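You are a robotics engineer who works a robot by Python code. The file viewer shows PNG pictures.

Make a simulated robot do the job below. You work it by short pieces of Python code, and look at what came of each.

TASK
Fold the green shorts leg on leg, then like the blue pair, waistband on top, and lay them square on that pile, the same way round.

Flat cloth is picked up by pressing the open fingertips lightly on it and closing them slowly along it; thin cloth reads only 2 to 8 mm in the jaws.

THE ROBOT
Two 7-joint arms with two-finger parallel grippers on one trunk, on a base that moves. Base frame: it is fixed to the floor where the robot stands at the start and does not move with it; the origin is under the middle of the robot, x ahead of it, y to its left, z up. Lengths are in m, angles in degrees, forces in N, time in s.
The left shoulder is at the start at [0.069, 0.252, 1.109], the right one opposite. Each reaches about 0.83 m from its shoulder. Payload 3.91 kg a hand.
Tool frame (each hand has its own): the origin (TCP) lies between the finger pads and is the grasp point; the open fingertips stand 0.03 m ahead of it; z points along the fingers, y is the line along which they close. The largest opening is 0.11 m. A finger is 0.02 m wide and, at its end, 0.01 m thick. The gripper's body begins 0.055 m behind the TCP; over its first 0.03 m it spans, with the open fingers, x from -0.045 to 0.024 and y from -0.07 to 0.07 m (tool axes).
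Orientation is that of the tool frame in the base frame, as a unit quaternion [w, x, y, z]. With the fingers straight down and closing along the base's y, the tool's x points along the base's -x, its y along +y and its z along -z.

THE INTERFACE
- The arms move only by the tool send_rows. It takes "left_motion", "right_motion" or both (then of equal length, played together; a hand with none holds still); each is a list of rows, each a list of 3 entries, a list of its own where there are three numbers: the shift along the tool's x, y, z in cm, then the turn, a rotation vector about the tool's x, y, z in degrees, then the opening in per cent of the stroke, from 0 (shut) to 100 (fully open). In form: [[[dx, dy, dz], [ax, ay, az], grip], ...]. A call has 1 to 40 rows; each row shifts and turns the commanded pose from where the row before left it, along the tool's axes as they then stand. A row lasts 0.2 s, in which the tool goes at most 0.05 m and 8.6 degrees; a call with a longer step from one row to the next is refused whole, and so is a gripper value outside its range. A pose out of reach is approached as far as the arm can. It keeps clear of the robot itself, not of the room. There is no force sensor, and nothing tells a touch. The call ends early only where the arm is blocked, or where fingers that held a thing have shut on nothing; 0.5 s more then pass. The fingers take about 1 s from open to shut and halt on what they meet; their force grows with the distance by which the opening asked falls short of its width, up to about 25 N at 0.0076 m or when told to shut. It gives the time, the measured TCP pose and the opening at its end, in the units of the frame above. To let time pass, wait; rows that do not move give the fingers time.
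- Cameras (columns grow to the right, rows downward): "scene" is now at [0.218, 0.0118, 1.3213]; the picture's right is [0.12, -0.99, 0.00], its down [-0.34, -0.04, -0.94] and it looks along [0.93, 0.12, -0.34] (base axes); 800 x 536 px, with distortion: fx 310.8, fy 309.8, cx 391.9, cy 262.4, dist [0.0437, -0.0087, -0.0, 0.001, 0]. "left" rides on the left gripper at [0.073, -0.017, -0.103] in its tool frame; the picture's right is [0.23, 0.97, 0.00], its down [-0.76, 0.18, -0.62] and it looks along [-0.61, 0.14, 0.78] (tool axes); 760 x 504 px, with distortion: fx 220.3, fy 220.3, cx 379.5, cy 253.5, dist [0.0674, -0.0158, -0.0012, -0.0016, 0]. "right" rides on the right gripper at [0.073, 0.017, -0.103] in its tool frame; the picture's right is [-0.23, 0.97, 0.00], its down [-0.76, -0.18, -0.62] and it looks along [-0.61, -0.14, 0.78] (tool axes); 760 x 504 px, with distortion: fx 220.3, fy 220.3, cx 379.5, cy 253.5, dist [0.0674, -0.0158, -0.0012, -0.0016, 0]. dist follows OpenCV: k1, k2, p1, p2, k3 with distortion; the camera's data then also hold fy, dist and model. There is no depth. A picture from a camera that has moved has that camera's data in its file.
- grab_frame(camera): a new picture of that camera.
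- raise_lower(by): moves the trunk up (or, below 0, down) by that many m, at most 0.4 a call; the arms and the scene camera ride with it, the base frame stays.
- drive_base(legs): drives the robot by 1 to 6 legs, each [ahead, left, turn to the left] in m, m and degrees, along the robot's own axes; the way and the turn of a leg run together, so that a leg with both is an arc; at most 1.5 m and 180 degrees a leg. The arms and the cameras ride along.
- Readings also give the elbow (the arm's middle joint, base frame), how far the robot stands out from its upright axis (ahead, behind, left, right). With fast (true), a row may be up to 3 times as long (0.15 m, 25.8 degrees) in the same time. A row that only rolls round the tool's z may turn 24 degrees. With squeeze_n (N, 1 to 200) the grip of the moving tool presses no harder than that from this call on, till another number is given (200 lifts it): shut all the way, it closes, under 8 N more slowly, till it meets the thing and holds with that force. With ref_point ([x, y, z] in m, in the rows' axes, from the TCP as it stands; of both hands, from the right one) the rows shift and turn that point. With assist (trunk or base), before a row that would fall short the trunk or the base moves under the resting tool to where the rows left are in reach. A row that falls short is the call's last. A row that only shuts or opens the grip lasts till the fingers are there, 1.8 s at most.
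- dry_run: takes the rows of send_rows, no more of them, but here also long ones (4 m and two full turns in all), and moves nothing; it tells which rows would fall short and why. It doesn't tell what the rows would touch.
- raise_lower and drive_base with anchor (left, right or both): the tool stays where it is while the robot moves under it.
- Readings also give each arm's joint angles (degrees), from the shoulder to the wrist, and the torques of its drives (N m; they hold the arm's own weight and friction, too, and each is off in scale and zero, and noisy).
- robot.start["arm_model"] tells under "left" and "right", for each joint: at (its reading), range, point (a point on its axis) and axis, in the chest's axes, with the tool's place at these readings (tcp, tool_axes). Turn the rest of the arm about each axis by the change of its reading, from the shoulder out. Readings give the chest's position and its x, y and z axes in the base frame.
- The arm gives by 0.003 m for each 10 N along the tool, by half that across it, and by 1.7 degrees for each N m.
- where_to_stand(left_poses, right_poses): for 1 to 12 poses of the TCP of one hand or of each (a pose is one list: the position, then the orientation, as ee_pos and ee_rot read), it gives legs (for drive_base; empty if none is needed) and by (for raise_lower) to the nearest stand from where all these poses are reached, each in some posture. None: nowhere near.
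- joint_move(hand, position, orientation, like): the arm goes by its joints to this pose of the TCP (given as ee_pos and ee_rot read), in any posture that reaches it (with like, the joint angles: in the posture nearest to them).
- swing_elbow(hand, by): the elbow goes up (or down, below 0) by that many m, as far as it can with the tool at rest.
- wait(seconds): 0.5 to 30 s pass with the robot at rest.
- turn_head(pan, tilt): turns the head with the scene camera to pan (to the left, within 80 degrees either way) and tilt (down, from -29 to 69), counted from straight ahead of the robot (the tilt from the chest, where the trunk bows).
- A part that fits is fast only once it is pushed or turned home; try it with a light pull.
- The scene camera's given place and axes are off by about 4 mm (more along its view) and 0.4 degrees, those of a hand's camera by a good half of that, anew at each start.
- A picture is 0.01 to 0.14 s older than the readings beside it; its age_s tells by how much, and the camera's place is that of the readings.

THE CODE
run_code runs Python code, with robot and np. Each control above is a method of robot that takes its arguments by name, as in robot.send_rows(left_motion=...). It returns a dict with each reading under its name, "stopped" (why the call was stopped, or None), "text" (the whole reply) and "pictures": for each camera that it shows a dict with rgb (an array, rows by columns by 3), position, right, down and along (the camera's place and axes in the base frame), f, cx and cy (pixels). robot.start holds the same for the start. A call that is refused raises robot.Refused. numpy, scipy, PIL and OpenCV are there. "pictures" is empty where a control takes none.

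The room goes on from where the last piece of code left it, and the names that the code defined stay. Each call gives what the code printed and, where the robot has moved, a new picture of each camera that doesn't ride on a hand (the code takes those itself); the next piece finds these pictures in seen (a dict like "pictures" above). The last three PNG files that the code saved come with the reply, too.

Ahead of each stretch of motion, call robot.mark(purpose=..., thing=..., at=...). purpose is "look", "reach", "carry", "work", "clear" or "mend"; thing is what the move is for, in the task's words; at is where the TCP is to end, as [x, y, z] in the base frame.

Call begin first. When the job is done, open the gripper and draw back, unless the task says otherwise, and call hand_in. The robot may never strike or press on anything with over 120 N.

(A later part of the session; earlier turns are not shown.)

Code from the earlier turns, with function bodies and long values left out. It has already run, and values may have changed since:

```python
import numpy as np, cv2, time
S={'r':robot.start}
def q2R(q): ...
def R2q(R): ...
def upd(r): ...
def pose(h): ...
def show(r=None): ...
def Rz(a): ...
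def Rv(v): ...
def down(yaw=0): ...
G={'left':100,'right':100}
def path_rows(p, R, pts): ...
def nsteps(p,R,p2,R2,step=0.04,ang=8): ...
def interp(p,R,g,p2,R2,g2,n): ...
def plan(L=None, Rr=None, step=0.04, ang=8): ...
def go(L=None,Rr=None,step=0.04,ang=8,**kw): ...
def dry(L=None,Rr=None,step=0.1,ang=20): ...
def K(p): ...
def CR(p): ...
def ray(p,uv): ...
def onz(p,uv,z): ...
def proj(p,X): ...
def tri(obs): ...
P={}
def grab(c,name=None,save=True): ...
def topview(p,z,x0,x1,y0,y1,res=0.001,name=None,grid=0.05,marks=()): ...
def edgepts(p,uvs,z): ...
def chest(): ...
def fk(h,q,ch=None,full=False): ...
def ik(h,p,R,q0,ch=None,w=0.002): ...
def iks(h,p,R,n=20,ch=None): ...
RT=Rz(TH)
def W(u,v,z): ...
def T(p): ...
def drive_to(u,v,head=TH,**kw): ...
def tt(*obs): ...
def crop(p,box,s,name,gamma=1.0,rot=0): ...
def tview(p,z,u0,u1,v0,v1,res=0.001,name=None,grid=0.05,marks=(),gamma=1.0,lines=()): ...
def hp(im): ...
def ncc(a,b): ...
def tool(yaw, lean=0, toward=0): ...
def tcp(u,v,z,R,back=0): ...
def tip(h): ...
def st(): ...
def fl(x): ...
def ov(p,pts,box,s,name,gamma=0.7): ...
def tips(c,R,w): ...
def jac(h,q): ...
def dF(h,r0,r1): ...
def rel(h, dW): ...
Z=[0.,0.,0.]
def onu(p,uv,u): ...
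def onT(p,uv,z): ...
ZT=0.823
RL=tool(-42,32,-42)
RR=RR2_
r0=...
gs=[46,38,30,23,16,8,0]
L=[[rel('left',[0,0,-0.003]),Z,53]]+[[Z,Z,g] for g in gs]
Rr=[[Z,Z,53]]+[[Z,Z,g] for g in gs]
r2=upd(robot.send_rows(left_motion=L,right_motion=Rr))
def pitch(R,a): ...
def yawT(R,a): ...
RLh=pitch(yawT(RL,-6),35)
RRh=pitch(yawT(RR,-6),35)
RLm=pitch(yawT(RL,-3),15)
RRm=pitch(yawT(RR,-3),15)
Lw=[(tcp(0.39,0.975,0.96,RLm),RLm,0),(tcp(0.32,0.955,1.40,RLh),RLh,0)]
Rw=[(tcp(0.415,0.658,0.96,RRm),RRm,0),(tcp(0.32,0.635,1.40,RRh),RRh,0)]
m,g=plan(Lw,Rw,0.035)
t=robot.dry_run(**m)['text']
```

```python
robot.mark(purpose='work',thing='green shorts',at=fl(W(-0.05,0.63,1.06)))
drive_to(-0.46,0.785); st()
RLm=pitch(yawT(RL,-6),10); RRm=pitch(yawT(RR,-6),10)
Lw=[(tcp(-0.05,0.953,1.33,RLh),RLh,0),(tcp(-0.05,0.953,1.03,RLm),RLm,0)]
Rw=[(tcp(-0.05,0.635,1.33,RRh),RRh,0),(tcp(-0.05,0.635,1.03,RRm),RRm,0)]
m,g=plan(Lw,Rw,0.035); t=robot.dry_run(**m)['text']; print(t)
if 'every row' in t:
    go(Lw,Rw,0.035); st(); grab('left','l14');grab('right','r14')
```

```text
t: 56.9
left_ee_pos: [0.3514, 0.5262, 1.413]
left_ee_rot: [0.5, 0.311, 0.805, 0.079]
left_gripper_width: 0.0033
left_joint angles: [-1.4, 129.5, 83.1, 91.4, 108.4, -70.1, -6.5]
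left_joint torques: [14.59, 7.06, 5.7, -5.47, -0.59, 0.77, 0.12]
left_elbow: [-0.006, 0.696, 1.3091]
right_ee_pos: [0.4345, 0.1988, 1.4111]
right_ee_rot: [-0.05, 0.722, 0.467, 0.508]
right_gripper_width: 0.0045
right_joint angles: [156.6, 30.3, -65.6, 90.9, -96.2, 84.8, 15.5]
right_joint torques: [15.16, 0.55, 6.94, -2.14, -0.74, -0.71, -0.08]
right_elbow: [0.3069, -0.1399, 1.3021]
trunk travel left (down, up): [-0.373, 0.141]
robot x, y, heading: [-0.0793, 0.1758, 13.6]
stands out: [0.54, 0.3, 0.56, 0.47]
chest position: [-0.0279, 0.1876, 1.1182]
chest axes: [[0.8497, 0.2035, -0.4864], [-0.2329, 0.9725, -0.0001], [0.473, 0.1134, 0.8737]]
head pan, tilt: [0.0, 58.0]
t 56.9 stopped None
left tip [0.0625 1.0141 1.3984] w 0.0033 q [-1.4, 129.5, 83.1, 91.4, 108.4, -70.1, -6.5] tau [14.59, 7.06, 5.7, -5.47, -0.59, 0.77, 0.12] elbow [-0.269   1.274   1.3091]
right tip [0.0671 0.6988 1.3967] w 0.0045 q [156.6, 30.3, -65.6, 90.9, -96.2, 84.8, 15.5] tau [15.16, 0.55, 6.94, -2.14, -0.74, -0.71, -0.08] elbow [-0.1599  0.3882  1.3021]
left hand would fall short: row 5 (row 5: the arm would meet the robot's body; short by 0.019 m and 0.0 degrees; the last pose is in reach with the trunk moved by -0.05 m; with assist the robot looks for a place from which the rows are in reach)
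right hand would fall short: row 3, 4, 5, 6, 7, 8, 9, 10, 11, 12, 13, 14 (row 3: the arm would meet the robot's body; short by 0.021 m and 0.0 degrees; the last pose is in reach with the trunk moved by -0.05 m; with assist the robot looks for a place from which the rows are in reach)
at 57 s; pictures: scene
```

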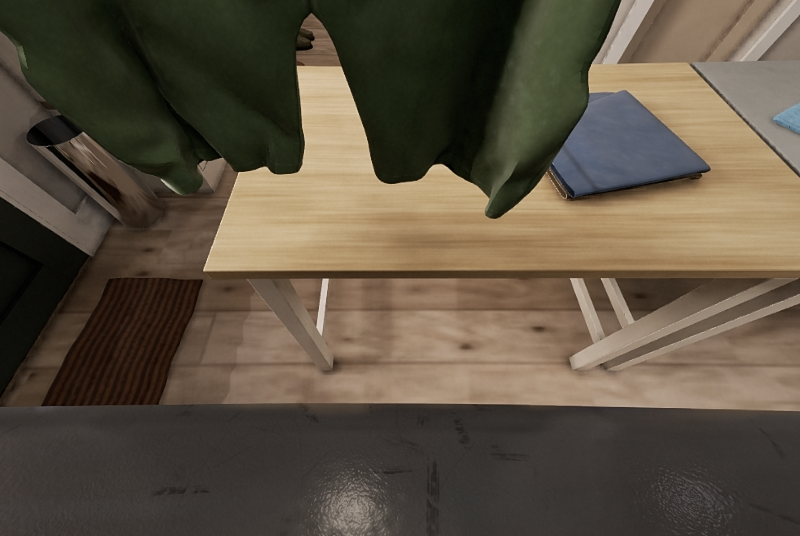

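```python
def roll(R,a): return Rv(RT@np.array([a,0,0.]))@R
for pt,rl,uu in [(10,10,-0.05),(0,15,-0.05),(-10,20,-0.05),(0,15,-0.035)]:
    RLm=roll(pitch(yawT(RL,-6),pt),-rl); RRm=roll(pitch(yawT(RR,-6),pt),rl)
    Lw=[(tcp(uu,0.953,1.31,RLm),RLm,0),(tcp(uu,0.953,1.03,RLm),RLm,0)]
    Rw=[(tcp(uu,0.635,1.31,RRm),RRm,0),(tcp(uu,0.635,1.03,RRm),RRm,0)]
    m,g=plan(Lw,Rw,0.035); t=robot.dry_run(**m)['text']; print(pt,rl,uu,RT.T@RLm[:,2],t)
```

```text
10 10 -0.05 [ 0.4965 -0.5222 -0.6935] left hand would fall short: row 13 (row 13: joint 4 at its end (1 is at the shoulder); short by 0.024 m and 0.0 degrees; the last pose is in reach with the trunk moved by -0.05 m; with assist the robot looks for a place from which the rows are in reach)
right hand would fall short: row 4, 5, 6, 7, 8, 9, 10, 11, 12, 13 (row 4: the arm would meet the robot's body; short by 0.014 m and 2.0 degrees; the last pose is in reach with the trunk moved by -0.1 m; with assist the robot looks for a place from which the rows are in reach)
0 15 -0.05 [ 0.3546 -0.5999 -0.7172] every row is in reach
-10 20 -0.05 [ 0.2019 -0.6768 -0.708 ] every row is in reach
0 15 -0.035 [ 0.3546 -0.5999 -0.7172] every row is in reach
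at 60 s; pictures: scene
```

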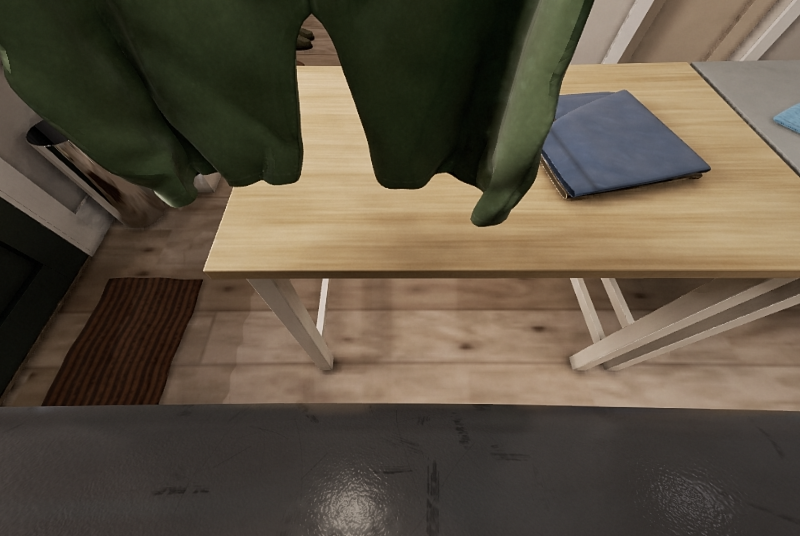

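```python
pt,rl,uu=0,15,-0.05
RLm=roll(pitch(yawT(RL,-6),pt),-rl); RRm=roll(pitch(yawT(RR,-6),pt),rl)
Lw=[(tcp(uu,0.954,1.33,RLm),RLm,0),(tcp(uu,0.954,1.03,RLm),RLm,0)]
Rw=[(tcp(uu,0.634,1.33,RRm),RRm,0),(tcp(uu,0.634,1.03,RRm),RRm,0)]
m,g=plan(Lw,Rw,0.03); t=robot.dry_run(**m)['text']; print(t)
if 'every row' in t:
    go(Lw,Rw,0.03); st(); grab('left','l14');grab('right','r14')
```

```text
every row is in reach
t 67.1 stopped None
left tip [-0.0481  0.9538  1.0295] w 0.0033 q [-22.5, 106.4, 65.9, 139.3, 102.3, -46.7, 20.3] tau [12.29, 6.7, 7.41, -3.42, -0.11, 0.68, 0.14] elbow [-0.2895  1.3478  1.1738]
right tip [-0.0479  0.6355  1.0295] w 0.0045 q [115.0, 68.7, -66.7, 140.7, -88.7, 61.7, 34.3] tau [12.15, 1.58, 8.36, -0.31, -0.19, -0.74, 0.01] elbow [-0.2445  0.2325  1.1109]
at 68 s; pictures: scene, l14.png, r14.png
```

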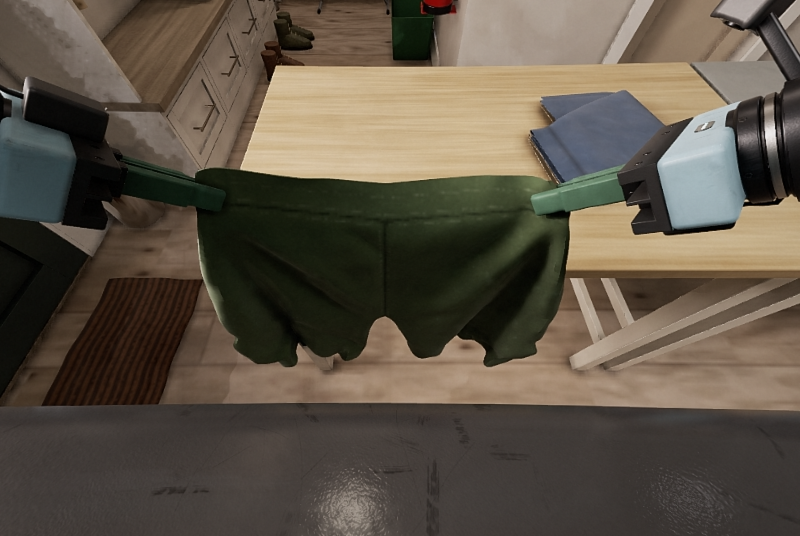

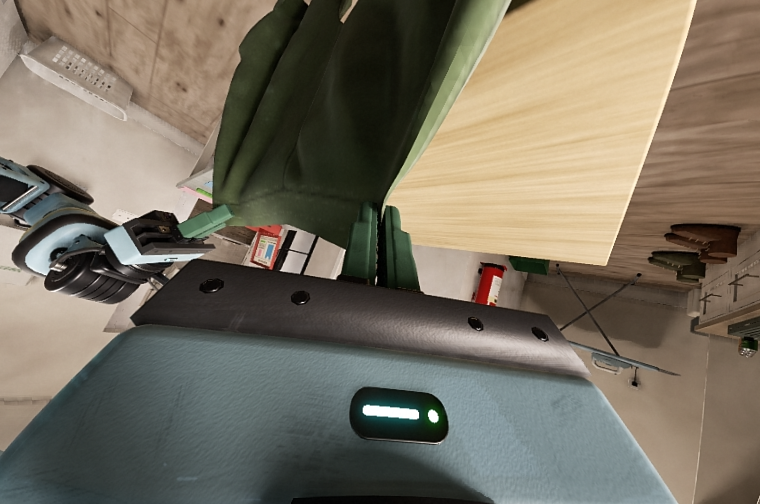

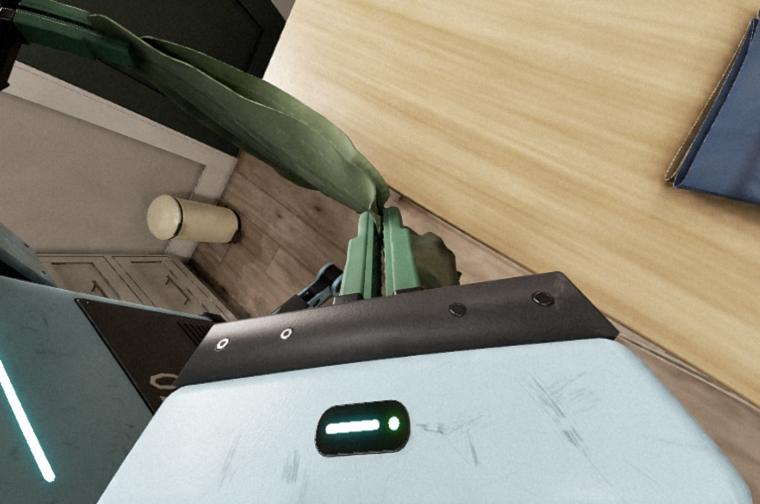

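```python
RLe=roll(pitch(yawT(RL,-6),10),-5); RRe=roll(pitch(yawT(RR,-6),10),5)
Lw=[(tcp(0.06,0.954,0.95,RLm),RLm,0),(tcp(0.22,0.954,0.90,RLe),RLe,0)]
Rw=[(tcp(0.06,0.634,0.95,RRm),RRm,0),(tcp(0.22,0.634,0.90,RRe),RRe,0)]
m,g=plan(Lw,Rw,0.025); t=robot.dry_run(**m)['text']; print(t)
if 'every row' in t:
    robot.mark(purpose='work',thing='green shorts',at=fl(tcp(0.52,0.634,0.90,RRe)))
    go(Lw,Rw,0.025); st(); grab('scene','s15')
    drive_to(-0.17,0.785); st()
```

```text
every row is in reach
t 74.2 stopped None
left tip [0.2184 0.9542 0.8997] w 0.0033 q [-48.9, 139.0, 63.5, 87.6, 100.5, -29.6, -6.0] tau [25.25, 1.94, 9.06, -2.9, -0.22, 0.64, 0.11] elbow [-0.1252  1.2343  1.1509]
right tip [0.2198 0.633  0.9004] w 0.0045 q [106.1, 41.3, -78.9, 89.3, -106.4, 49.8, 4.9] tau [20.44, 2.52, 10.17, 1.74, -0.34, -0.95, -0.11] elbow [-0.1273  0.3349  1.054 ]
t: 77.1
left_ee_pos: [0.8042, 0.5729, 0.9217]
left_ee_rot: [0.354, 0.283, 0.888, -0.075]
left_gripper_width: 0.0033
left_joint angles: [-48.9, 139.1, 63.5, 87.6, 100.4, -29.5, -5.9]
left_joint torques: [25.26, 1.81, 8.68, -2.8, -0.21, 0.54, 0.19]
left_elbow: [0.4232, 0.756, 1.151]
right_ee_pos: [0.8856, 0.2342, 0.9224]
right_ee_rot: [-0.147, 0.816, 0.448, 0.336]
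right_gripper_width: 0.0045
right_joint angles: [106.1, 41.4, -78.9, 89.3, -106.5, 49.7, 4.9]
right_joint torques: [20.43, 2.38, 10.1, 2.49, -0.21, -0.73, -0.07]
right_elbow: [0.6281, -0.1201, 1.054]
trunk travel left (down, up): [-0.373, 0.141]
robot x, y, heading: [0.2011, 0.2422, 13.1]
stands out: [0.69, 0.3, 0.53, 0.52]
chest position: [0.2506, 0.2528, 1.1186]
chest axes: [[0.8502, 0.2014, -0.4863], [-0.2305, 0.9731, 0.0], [0.4732, 0.1121, 0.8738]]
head pan, tilt: [0.0, 58.0]
t 77.1 stopped None
left tip [0.5048 0.9513 0.8996] w 0.0033 q [-48.9, 139.1, 63.5, 87.6, 100.4, -29.5, -5.9] tau [25.26, 1.81, 8.68, -2.8, -0.21, 0.54, 0.19] elbow [0.1623 1.2322 1.151 ]
right tip [0.5061 0.6297 0.9005] w 0.0045 q [106.1, 41.4, -78.9, 89.3, -106.5, 49.7, 4.9] tau [20.43, 2.38, 10.1, 2.49, -0.21, -0.73, -0.07] elbow [0.157  0.3324 1.054 ]
at 77 s; pictures: scene, s15.png
```

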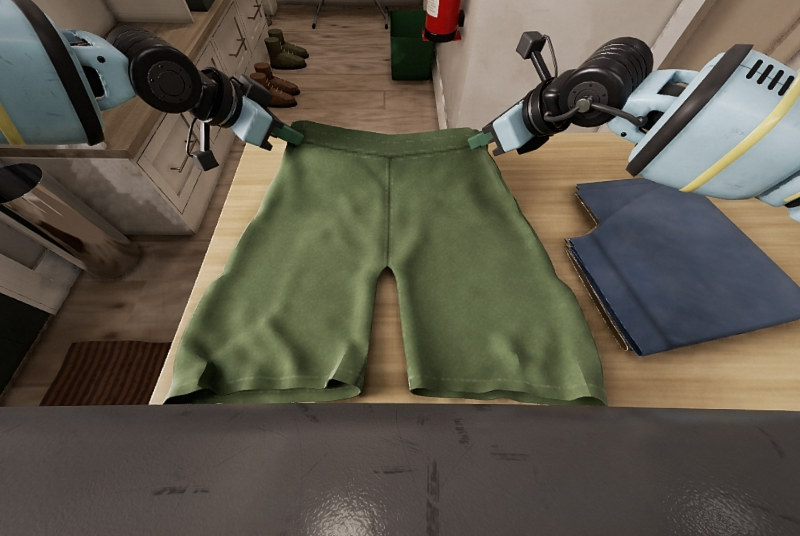

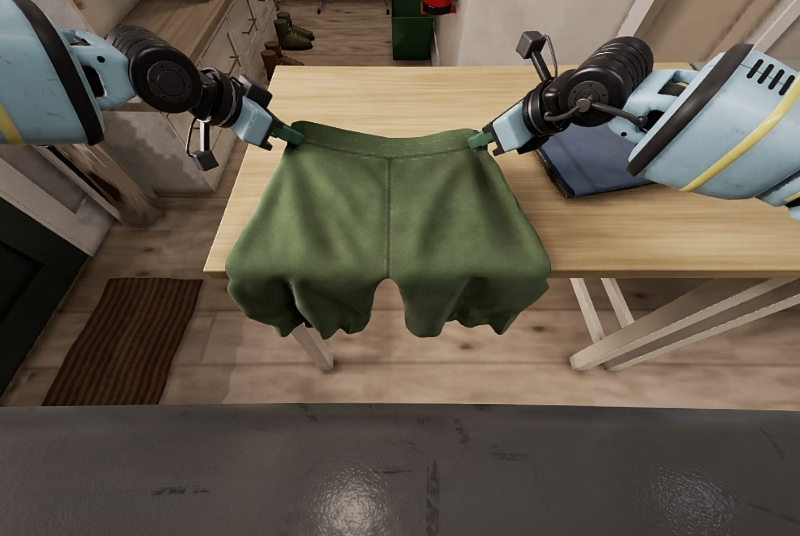

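```python
RLe2=yawT(RL,-6); RRe2=pitch(yawT(RR,-6),5)
Lw=[(tcp(0.522,0.952,0.832,RLe2),RLe2,0)]
Rw=[(tcp(0.522,0.630,0.840,RRe2),RRe2,0)]
m,g=plan(Lw,Rw,0.02); t=robot.dry_run(**m)['text']; print(t)
if 'every row' in t:
    go(Lw,Rw,0.02)
    robot.mark(purpose='clear',thing='green shorts',at=fl(tcp(0.36,1.08,1.0,RLe2)))
    go([(tcp(0.522,0.952,0.832,RLe2),RLe2,40)])
    RLx=tool(-25,15,-60)
    go([(tcp(0.522,0.952,0.832,RLe2,0.06),RLe2,50),(tcp(0.33,1.10,1.02,RLx),RLx,53)]); st()
    p=grab('scene','s16',False)
    tview(p,0.828,0,0.7,0.4,1.15,0.0008,'top.png',gamma=0.75); grab('left','l16')
```

```text
every row is in reach
t 82.2 stopped None
left tip [0.3299 1.1    1.0204] w 0.0579 q [-29.2, 116.0, 71.4, 104.8, 110.7, -82.1, 14.7] tau [16.73, 6.8, 8.34, -2.7, 0.07, 0.19, 0.11] elbow [0.0479 1.3213 1.191 ]
right tip [0.5214 0.6306 0.8399] w 0.0045 q [103.9, 34.9, -81.1, 78.1, -104.6, 51.6, -1.5] tau [21.25, 2.02, 9.13, 2.8, -0.05, -0.54, -0.06] elbow [0.1748 0.3644 1.0369]
at 82 s; pictures: scene, top.png, l16.png
```

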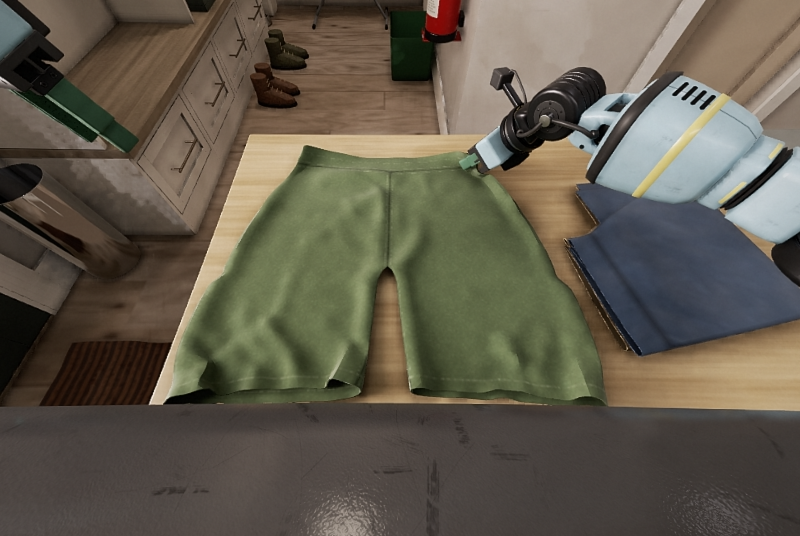

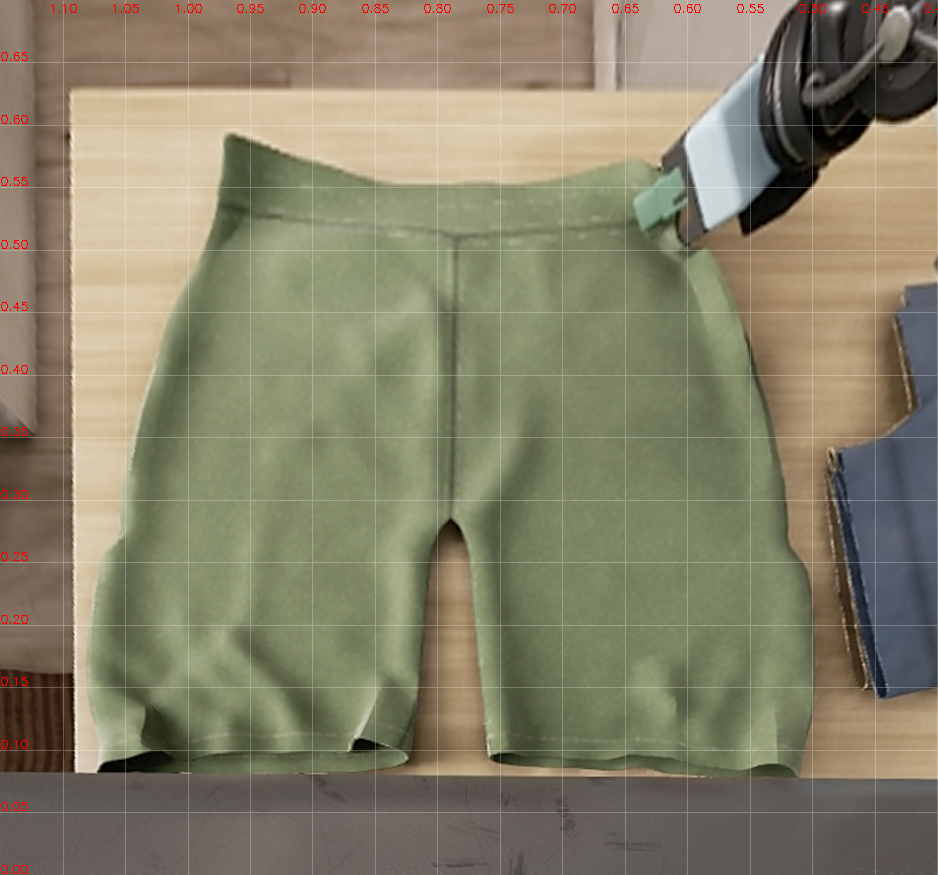

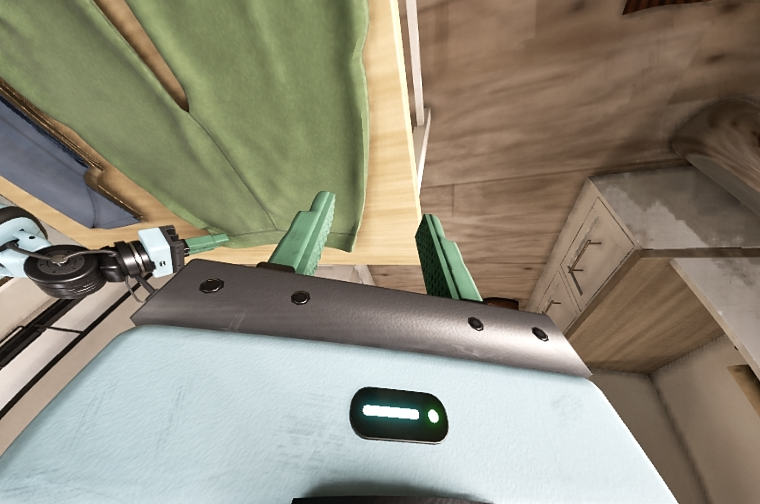

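```python
def baseT():
    x,y,hd=S['r']['robot x, y, heading']; return T([x,y,0]),hd
print(baseT())
def emu(wps,ub,vb):
    b,_=baseT(); d=RT@np.array([b[0]-ub,b[1]-vb,0]); return [(np.array(w[0])+d,)+tuple(w[1:]) for w in wps]
def chest_at(ub,vb):
    b,_=baseT(); cp,cR=chest(); return cp+RT@np.array([ub-b[0],vb-b[1],0]),cR
for ub,vb,ln in [(-0.20,0.62,15),(-0.20,0.62,25),(-0.22,0.62,15)]:
    Rh=tool(0,ln,180)
    w=emu([(tcp(0.2,0.6,0.98,Rh),Rh,50),(tcp(0.125,0.53,0.825,Rh),Rh,50),(tcp(0.125,0.667,1.03,Rh),Rh,50),(tcp(0.125,0.78,0.85,Rh),Rh,50)],ub,vb)
    m,g=plan(w,None,0.06,10); print(ub,vb,ln,len(m['left_motion']),robot.dry_run(**m)['text'])
q=S['r']['right_joint angles']
for (u,v,z,R_,vb) in [(0.521,0.63,0.84,RRe2,0.62),(0.521,0.667,0.925,pitch(yawT(RRe2,-20),10),0.62),(0.521,0.95,0.85,pitch(yawT(RRe2,-40),12),0.86)]:
    q,e,a=ik('right',tcp(u,v,z,R_),R_,q,chest_at(-0.20,vb)); print(q.round(0),e,a,RT.T@R_[:,2],RT.T@R_[:,1])
```

```text
(array([-0.1734,  0.7844,  0.    ]), 13.1)
-0.2 0.62 15 19 left hand would fall short: row 4, 5, 6, 7, 8, 9, 10, 11, 12, 13, 14, 15, 16, 17 (row 4: joint 2 at its end (1 is at the shoulder); short by 0.015 m and 1.0 degrees; another posture of the arm reaches the last pose; with assist the robot looks for a place from which the rows are in reach)
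-0.2 0.62 25 19 left hand would fall short: row 4, 5, 6, 7, 8, 9, 10, 11, 12, 13, 14, 15, 16, 17 (row 4: joint 2 at its end (1 is at the shoulder); short by 0.025 m and 3.0 degrees; another posture of the arm reaches the last pose; with assist the robot looks for a place from which the rows are in reach)
-0.22 0.62 15 19 left hand would fall short: row 4, 5, 6, 7, 8, 9, 10, 11, 12, 13, 14, 15, 16, 17 (row 4: joint 2 at its end (1 is at the shoulder); short by 0.019 m and 2.0 degrees; another posture of the arm reaches the last pose; with assist the robot looks for a place from which the rows are in reach)
[ 107.    9.  -83.   57. -109.   52.    5.] 1.548414104420592e-07 3.01587509691446e-05 [ 0.4537  0.3681 -0.8116] [ 0.692  -0.7193  0.0605]
[ 112.    5.  -83.   67. -134.   63.   44.] 1.6931600815709942e-07 9.234293463627451e-05 [ 0.6847  0.1908 -0.7034] [ 0.3876 -0.9126  0.1298]
[ 105.  -12.  -88.   47. -148.   64.   68.] 1.386388578644446e-07 5.1788394512455506e-05 [ 0.7401 -0.0096 -0.6724] [ 0.0537 -0.9959  0.0733]
at 82 s; pictures: scene
```

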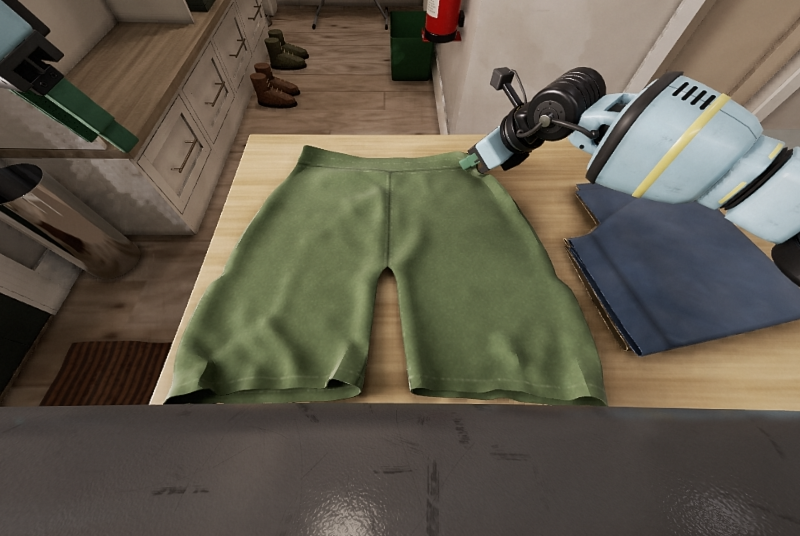

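```python
Rh=tool(0,15,180); ch=chest_at(-0.20,0.61)
q=[125,25,-90,110,100,-90,20]
for pt in [(0.135,0.55,0.92),(0.125,0.53,0.825),(0.125,0.667,1.03),(0.125,0.78,0.85)]:
    q,e,a=ik('left',tcp(*pt,Rh),Rh,q,ch); print(pt,q.round(0),round(e,4),round(a,1),[T(x).round(2) for x in fk('left',q,ch,True)[2][3:6:2]])
qB,e,a=ik('left',tcp(0.135,0.55,0.92,Rh),Rh,[125,25,-90,110,100,-90,20],ch)
qa=np.array(S['r']['left_joint angles'])
for s in np.linspace(0,1,9):
    p_,R_,pts=fk('left',qa+(qB-qa)*s,ch,True); print(round(s,2),T(p_+0.03*R_[:,2]).round(2),T(pts[3]).round(2),T(pts[5]).round(2))
```

```text
(0.135, 0.55, 0.92) [130.   5. -96. 102. 114. -81.  95.] 0.0 0.0 [array([0.2 , 0.86, 1.17]), array([0.19, 0.55, 1.13])]
(0.125, 0.53, 0.825) [ 121.   -0. -104.   99.  105.  -74.   95.] 0.0 0.0 [array([0.2 , 0.83, 1.11]), array([0.18, 0.53, 1.04])]
(0.125, 0.667, 1.03) [139.  25. -87. 116. 127. -92.  92.] 0.0 0.0 [array([0.16, 0.97, 1.22]), array([0.18, 0.67, 1.24])]
(0.125, 0.78, 0.85) [ 123.   46. -104.  130.  100.  -81.   82.] 0.0 0.0 [array([0.12, 1.08, 1.12]), array([0.18, 0.78, 1.06])]
0.0 [0.3  0.93 1.02] [0.02 1.15 1.19] [0.27 0.98 1.23]
0.12 [0.27 1.03 1.01] [-0.06  1.18  1.17] [0.23 1.08 1.22]
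0.25 [0.25 1.06 0.97] [-0.1   1.19  1.1 ] [0.2  1.15 1.16]
0.38 [0.25 1.01 0.92] [-0.1   1.18  1.02] [0.2  1.15 1.09]
0.5 [0.27 0.9  0.9 ] [-0.04  1.15  0.96] [0.25 1.08 1.03]
0.62 [0.27 0.76 0.93] [0.05 1.09 0.94] [0.3  0.94 1.04]
0.75 [0.22 0.63 0.96] [0.13 1.02 0.98] [0.31 0.79 1.09]
0.88 [0.16 0.56 0.96] [0.19 0.94 1.06] [0.26 0.65 1.13]
1.0 [0.13 0.55 0.92] [0.2  0.86 1.17] [0.19 0.55 1.13]
at 82 s; pictures: none, as the robot has not moved
```

```python
robot.mark(purpose='reach',thing='green shorts, right leg hem',at=fl(tcp(0.125,0.53,ZT,Rh)))
drive_to(-0.20,0.61,anchor='right'); st(); print(baseT())
pp=tcp(0.128,0.532,ZT,Rh,0.10)
qB,e,a=ik('left',pp,Rh,qB); print(qB,e,a)
try:
    r=upd(robot.joint_move(hand='left',position=fl(pp),orientation=fl(R2q(Rh)),like=fl(qB))); st()
    grab('left','l17');grab('right','r17')
except robot.Refused as ex: print('REF',ex)
```

```text
t: 86.2
left_ee_pos: [0.6246, 0.4965, 1.0495]
left_ee_rot: [0.099, 0.095, 0.987, -0.085]
left_gripper_width: 0.0579
left_joint angles: [-29.3, 116.3, 71.4, 104.5, 110.9, -82.2, 14.5]
left_joint torques: [17.84, 5.99, 8.46, -2.46, -0.02, 0.18, 0.13]
left_elbow: [0.303, 0.6388, 1.191]
right_ee_pos: [0.902, 0.2385, 0.8646]
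right_ee_rot: [-0.125, 0.829, 0.466, 0.282]
right_gripper_width: 0.0045
right_joint angles: [106.0, 8.5, -82.1, 57.2, -110.5, 52.3, 5.5]
right_joint torques: [22.69, 0.12, 8.09, 2.61, 0.01, -0.65, -0.13]
right_elbow: [0.6638, -0.107, 1.037]
trunk travel left (down, up): [-0.373, 0.141]
robot x, y, heading: [0.2166, 0.0614, 13.8]
stands out: [0.73, 0.3, 0.61, 0.34]
chest position: [0.2664, 0.0753, 1.1183]
chest axes: [[0.8488, 0.2077, -0.4862], [-0.2373, 0.9714, 0.0006], [0.4725, 0.1148, 0.8738]]
head pan, tilt: [-0.1, 58.0]
t 86.2 stopped None
left tip [0.3015 0.9261 1.0205] w 0.0579 q [-29.3, 116.3, 71.4, 104.5, 110.9, -82.2, 14.5] tau [17.84, 5.99, 8.46, -2.46, -0.02, 0.18, 0.13] elbow [0.0181 1.1462 1.191 ]
right tip [0.5206 0.6284 0.8403] w 0.0045 q [106.0, 8.5, -82.1, 57.2, -110.5, 52.3, 5.5] tau [22.69, 0.12, 8.09, 2.61, 0.01, -0.65, -0.13] elbow [0.1948 0.3368 1.037 ]
(array([-0.2007,  0.605 ,  0.    ]), 13.8)
[128.9808   1.4682 -96.0112  95.6188 114.4311 -82.8448  91.0296] 3.2833753283790017e-08 1.0792981401493742e-05
t 92.6 stopped None
left tip [0.1543 0.5323 0.9199] w 0.0579 q [127.6, 1.6, -93.6, 95.5, 112.9, -85.2, 91.9] tau [21.16, 1.76, 8.49, -1.54, 0.09, 0.08, 0.11] elbow [0.1989 0.8408 1.1501]
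right tip [0.5208 0.6291 0.8408] w 0.0045 q [106.6, 8.8, -81.9, 57.8, -110.6, 53.0, 5.9] tau [22.76, 0.12, 7.95, 2.43, 0.0, -0.63, -0.1] elbow [0.1968 0.3354 1.0349]
at 93 s; pictures: scene, l17.png, r17.png
```

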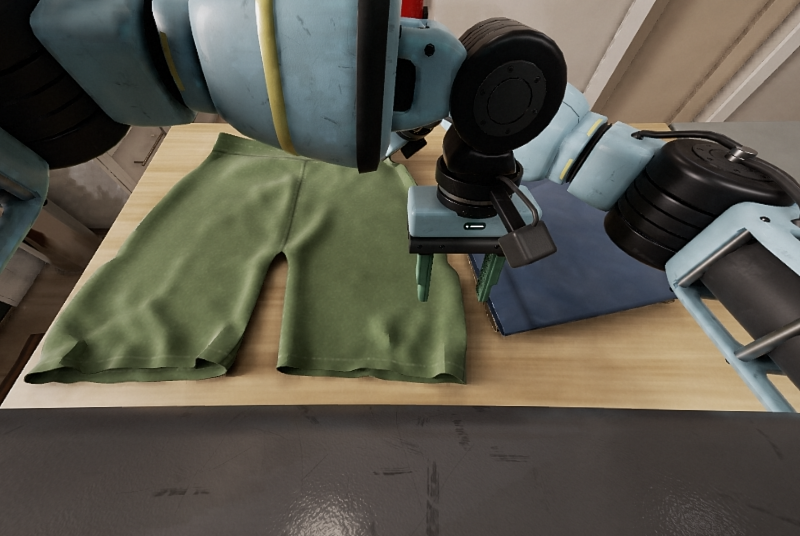

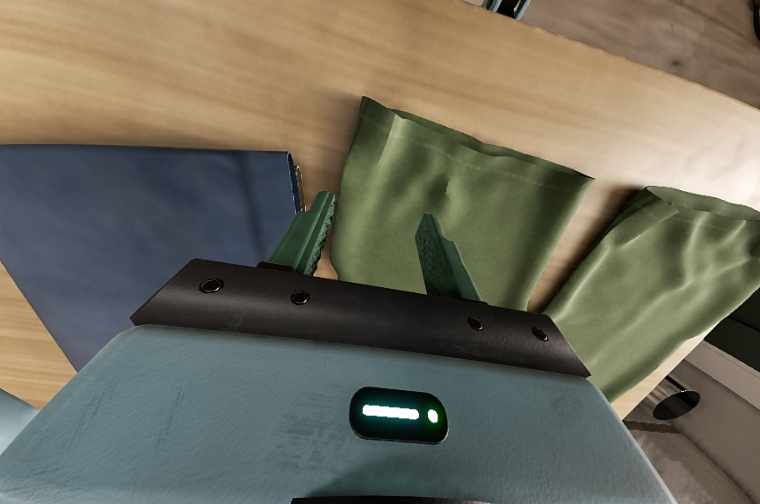

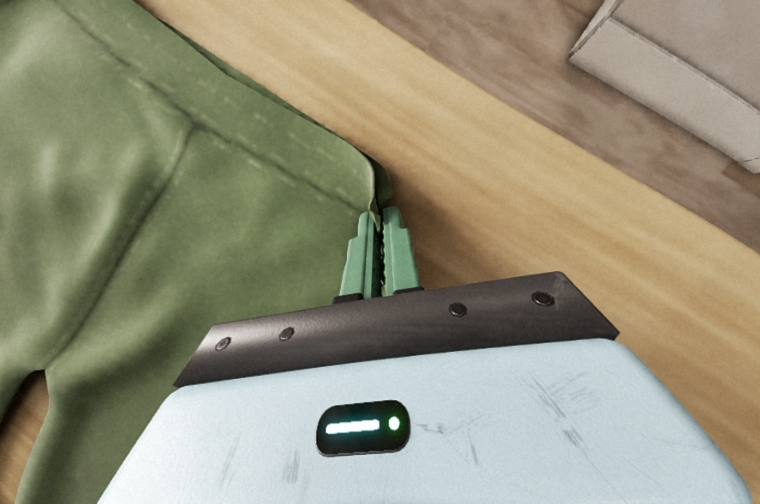

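```python
P['s17']=seen['scene']
print('R outer hem',tt(('s17',(466,383)),('l17',(363,96))), onT(P['l17'],(363,96),0.824), onT(P['s17'],(466,383),0.826))
print('R inner hem',tt(('s17',(278,369)),('l17',(595,178))))
print('L outer hem',tt(('s17',(24,381)),('s16',(163,403))), onT(P['s17'],(24,381),0.828))
print('L waist top',tt(('s17',(220,132)),('s16',(305,146))))
print('L waist low',tt(('s17',(212,150)),('s16',(298,163))))
print('crotch',tt(('s17',(281,251)),('s16',(388,266))))
tview(P['l17'],0.826,0.03,0.3,0.38,0.75,0.0004,'a.png',grid=0.02,marks=[T(x) for x in tips(W(0.118,0.527,ZT),Rh,0.058)]);
```

```text
R outer hem (array([0.0761, 0.5095, 0.8336]), array([0.0036, 0.0036])) [0.0727 0.5058 0.824 ] [0.0791 0.5111 0.826 ]
R inner hem (array([0.0932, 0.7599, 0.8265]), array([0.0032, 0.0032]))
L outer hem (array([0.0807, 1.0613, 0.8449]), array([0.0001, 0.0001])) [0.0841 1.0798 0.828 ]
L waist top (array([0.5465, 0.9526, 0.8634]), array([0.0022, 0.0022]))
L waist low (array([0.5114, 0.9647, 0.8497]), array([0.001, 0.001]))
crotch (array([0.2767, 0.788 , 0.8433]), array([0.0001, 0.0001]))
at 93 s; pictures: a.png
```

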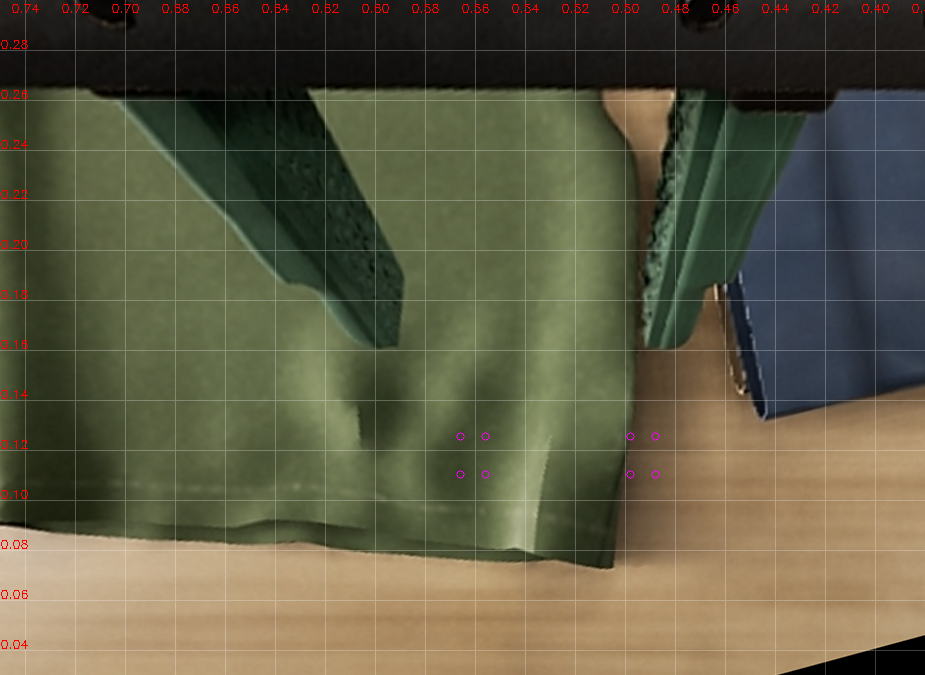

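```python
G['left']=53
gL=(0.110,0.520)
r0=go([(tcp(*gL,ZT,Rh,0.05),Rh,40),(tcp(*gL,0.836,Rh),Rh,40)],None,step=0.03)
r1=go([(tcp(*gL,0.824,Rh),Rh,40)],None,step=0.007); st()
print(dF('left',r0,r1)); grab('left','l18')
```

```text
t 94.5 stopped None
left tip [0.1105 0.5201 0.8239] w 0.0438 q [120.2, -2.1, -102.1, 99.9, 103.9, -75.5, 98.6] tau [20.35, 0.74, 8.55, -0.02, 0.16, 0.12, 0.09] elbow [0.1999 0.8198 1.1011]
right tip [0.5206 0.629  0.8403] w 0.0045 q [106.8, 8.8, -81.9, 58.0, -110.6, 53.0, 6.0] tau [22.83, 0.08, 7.95, 2.65, -0.04, -0.59, -0.1] elbow [0.1967 0.3352 1.0341]
[0.8386 1.6885 1.759 ]
at 95 s; pictures: scene, l18.png
```

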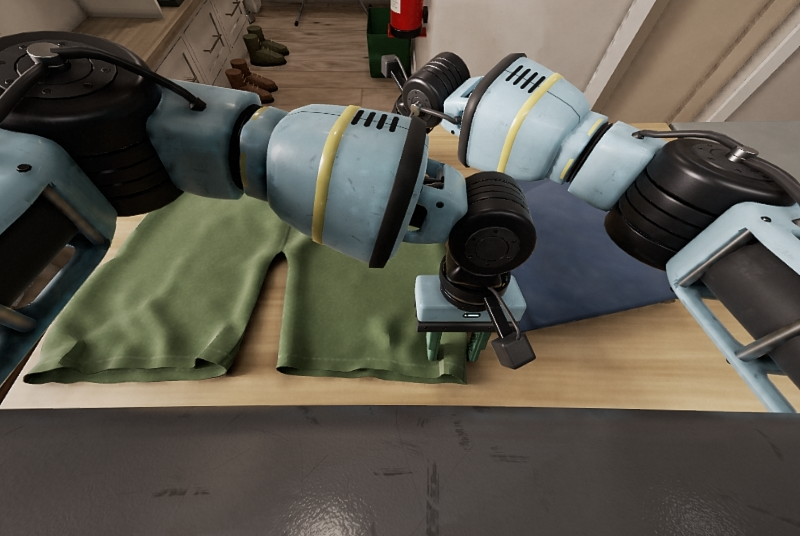

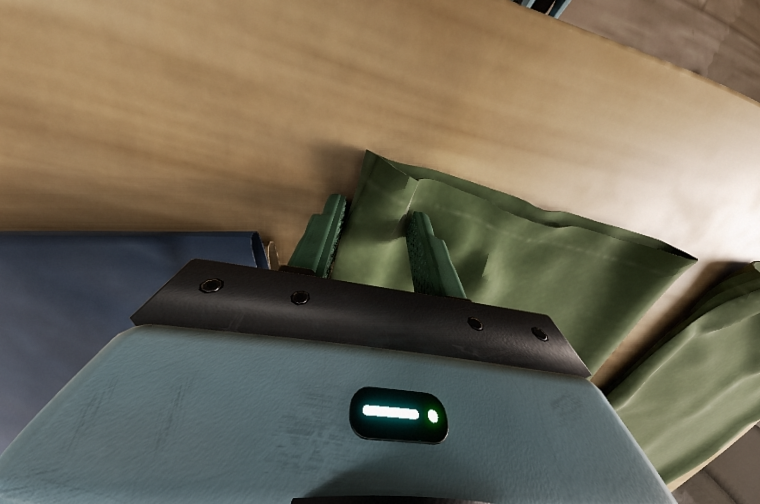

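```python
gs=[33,26,19,12,0]
L=[[rel('left',[0,0,-0.003]),Z,40]]+[[rel('left',[0,0.002,0]),Z,g] for g in gs]+[[Z,Z,0]]
r2=upd(robot.send_rows(left_motion=L)); G.update(left=0); st()
print(dF('left',r0,r2)); grab('left','l19')
```

```text
t 96.0 stopped None
left tip [0.11   0.5287 0.8231] w 0.0048 q [120.4, -0.8, -102.4, 101.8, 103.2, -75.2, 99.4] tau [19.07, 1.83, 6.43, 1.0, 0.08, -0.01, 0.11] elbow [0.2005 0.8269 1.102 ]
right tip [0.5204 0.629  0.8404] w 0.0045 q [106.8, 8.8, -81.9, 58.0, -110.6, 53.0, 5.9] tau [23.22, 0.52, 7.93, 2.78, -0.05, -0.55, -0.05] elbow [0.1967 0.3352 1.0341]
[ 1.8191 -2.2962  5.4249]
at 96 s; pictures: scene, l19.png
```

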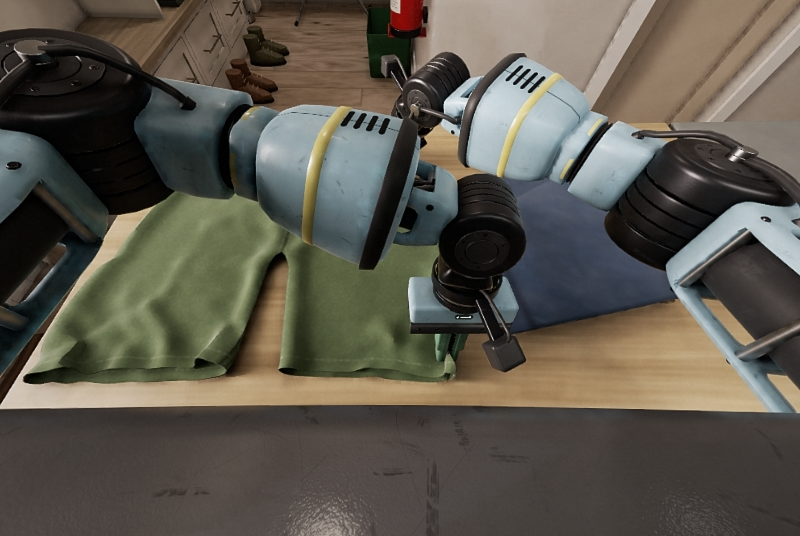

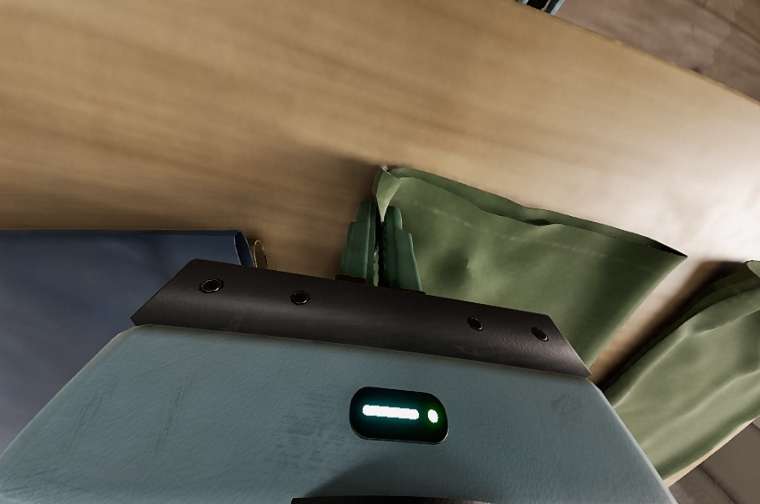

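```python
R1=pitch(yawT(RRe2,-10),5); R2=pitch(yawT(RRe2,-20),10)
Lw=[(tcp(0.112,0.57,0.94,Rh),Rh,0),(tcp(0.115,0.665,1.035,Rh),Rh,0)]
Rw=[(tcp(0.52,0.639,0.882,R1),R1,0),(tcp(0.518,0.668,0.925,R2),R2,0)]
m,g=plan(Lw,Rw,0.03); t=robot.dry_run(**m)['text']; print(t)
if 'every row' in t:
    robot.mark(purpose='work',thing='green shorts, leg on leg',at=fl(tcp(0.112,1.035,0.85,Rh)))
    go(Lw,Rw,0.03); st(); grab('left','l20')
    b,hd=baseT(); drive_to(b[0]+0.0,b[1]+0.24,head=hd); st(); grab('left','l21');grab('right','r21')
```

```text
every row is in reach
t 98.5 stopped None
left tip [0.1162 0.6667 1.0323] w 0.0042 q [137.7, 24.7, -83.3, 116.6, 126.7, -93.9, 94.9] tau [19.22, 0.88, 7.27, -3.44, 0.4, 0.07, 0.09] elbow [0.1658 0.973  1.2059]
right tip [0.5185 0.6676 0.9254] w 0.0045 q [113.0, 3.9, -84.2, 67.6, -134.3, 63.3, 45.7] tau [22.12, 0.93, 8.84, 1.82, -0.64, -0.55, -0.06] elbow [0.2025 0.3637 1.0699]
t: 105.8
left_ee_pos: [0.4656, 0.4144, 1.061]
left_ee_rot: [-0.133, -0.119, 0.984, -0.015]
left_gripper_width: 0.0042
left_joint angles: [137.6, 24.6, -83.3, 116.5, 126.7, -94.0, 95.0]
left_joint torques: [19.5, 1.54, 7.64, -2.83, 0.35, 0.07, 0.07]
left_elbow: [0.434, 0.7219, 1.2059]
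right_ee_pos: [0.8289, 0.4979, 0.946]
right_ee_rot: [-0.063, 0.868, 0.313, 0.381]
right_gripper_width: 0.0045
right_joint angles: [113.0, 3.9, -84.2, 67.5, -134.2, 63.3, 45.5]
right_joint torques: [22.8, 0.32, 8.63, 1.94, -0.59, -0.54, -0.08]
right_elbow: [0.6129, 0.139, 1.07]
trunk travel left (down, up): [-0.369, 0.145]
robot x, y, heading: [0.1644, 0.282, 13.7]
stands out: [0.73, 0.3, 0.43, 0.32]
chest position: [0.2146, 0.293, 1.1143]
chest axes: [[0.8457, 0.2084, -0.4913], [-0.2393, 0.9709, 0.0], [0.477, 0.1176, 0.871]]
head pan, tilt: [0.0, 58.0]
stopped in leg 1: the robot was blocked (the scanner: something stands in the base's way); the commanded pose is now the measured one
t 105.8 stopped stopped in leg 1: the robot was blocked (the scanner: something stands in the base's way); the commanded pose is now the measured one
left tip [0.1159 0.8901 1.0321] w 0.0042 q [137.6, 24.6, -83.3, 116.5, 126.7, -94.0, 95.0] tau [19.5, 1.54, 7.64, -2.83, 0.35, 0.07, 0.07] elbow [0.1649 1.1965 1.2059]
right tip [0.5171 0.8923 0.9249] w 0.0045 q [113.0, 3.9, -84.2, 67.5, -134.2, 63.3, 45.5] tau [22.8, 0.32, 8.63, 1.94, -0.59, -0.54, -0.08] elbow [0.2027 0.5879 1.07  ]
at 106 s; pictures: scene, l20.png, l21.png, r21.png
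```

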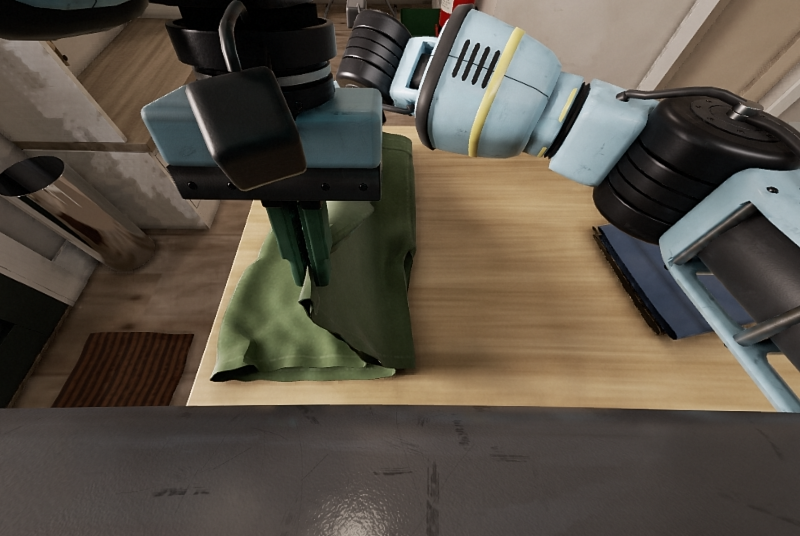

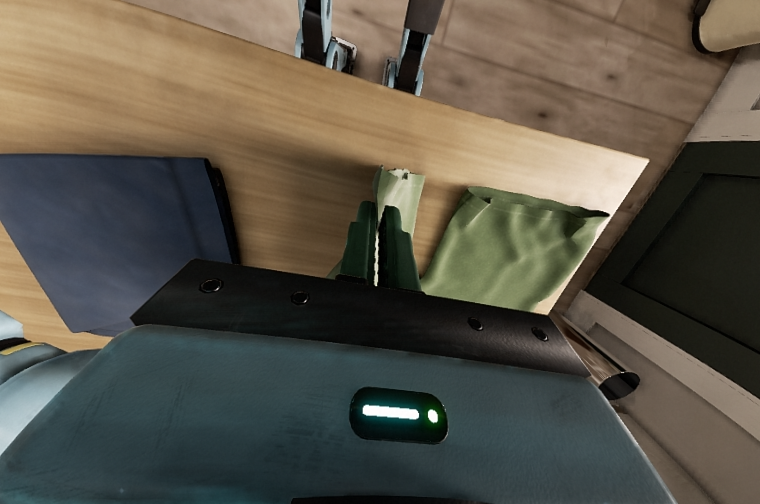

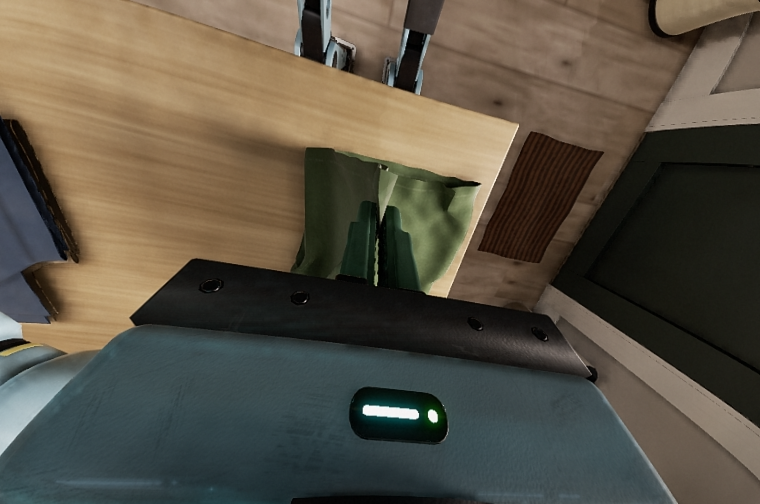

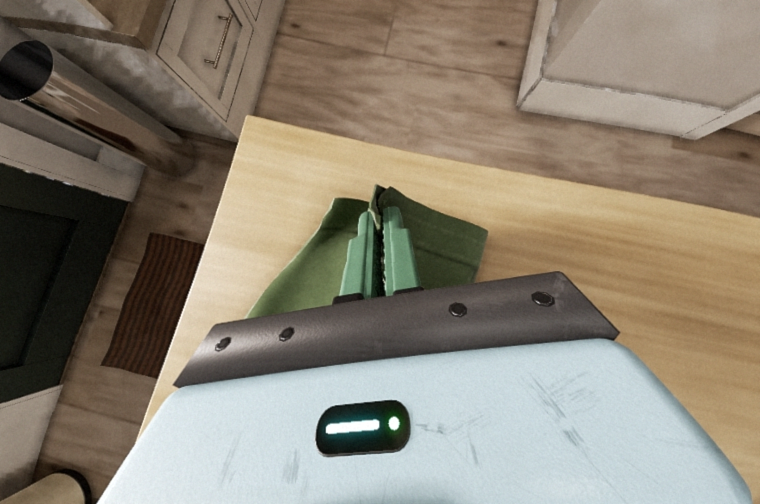

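```python
P['s21']=seen['scene']; print(baseT())
print('L outer hem',tt(('s21',(211,378)),('l21',(480,183))))
print('R inner hem',tt(('s21',(413,373)),('l21',(305,148))))
print('L waist',onT(P['r21'],(335,198),0.85),onT(P['r21'],(335,198),0.835))
R3=pitch(yawT(RRe2,-30),13); R4=pitch(yawT(RRe2,-38),15)
Lw=[(tcp(0.113,0.98,0.965,Rh),Rh,0),(tcp(0.112,1.025,0.875,Rh),Rh,0)]
Rw=[(tcp(0.516,0.922,0.90,R3),R3,0),(tcp(0.515,0.938,0.872,R4),R4,0)]
m,g=plan(Lw,Rw,0.025); t=robot.dry_run(**m)['text']; print(t)
if 'every row' in t:
    go(Lw,Rw,0.025); st(); grab('left','l22');grab('right','r22')
```

```text
(array([-0.2   ,  0.8317,  0.    ]), 13.7)
L outer hem (array([0.0778, 1.0457, 0.8595]), array([0.0057, 0.0057]))
R inner hem (array([0.0862, 0.8028, 0.8597]), array([0.0043, 0.0043]))
L waist [0.5481 0.9492 0.85  ] [0.5529 0.9541 0.835 ]
every row is in reach
t 108.2 stopped None
left tip [0.1118 1.0255 0.8746] w 0.0042 q [120.6, 51.3, -95.0, 133.7, 102.6, -88.5, 81.4] tau [16.5, 0.99, 6.91, 0.54, 0.2, 0.08, 0.06] elbow [0.0971 1.3248 1.1072]
right tip [0.515  0.9384 0.8722] w 0.0045 q [109.5, -11.1, -92.3, 52.4, -147.3, 65.7, 71.3] tau [21.57, -0.34, 7.17, 2.07, -0.65, -0.2, -0.05] elbow [0.1854 0.6742 1.0481]
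at 108 s; pictures: scene, l22.png, r22.png
```

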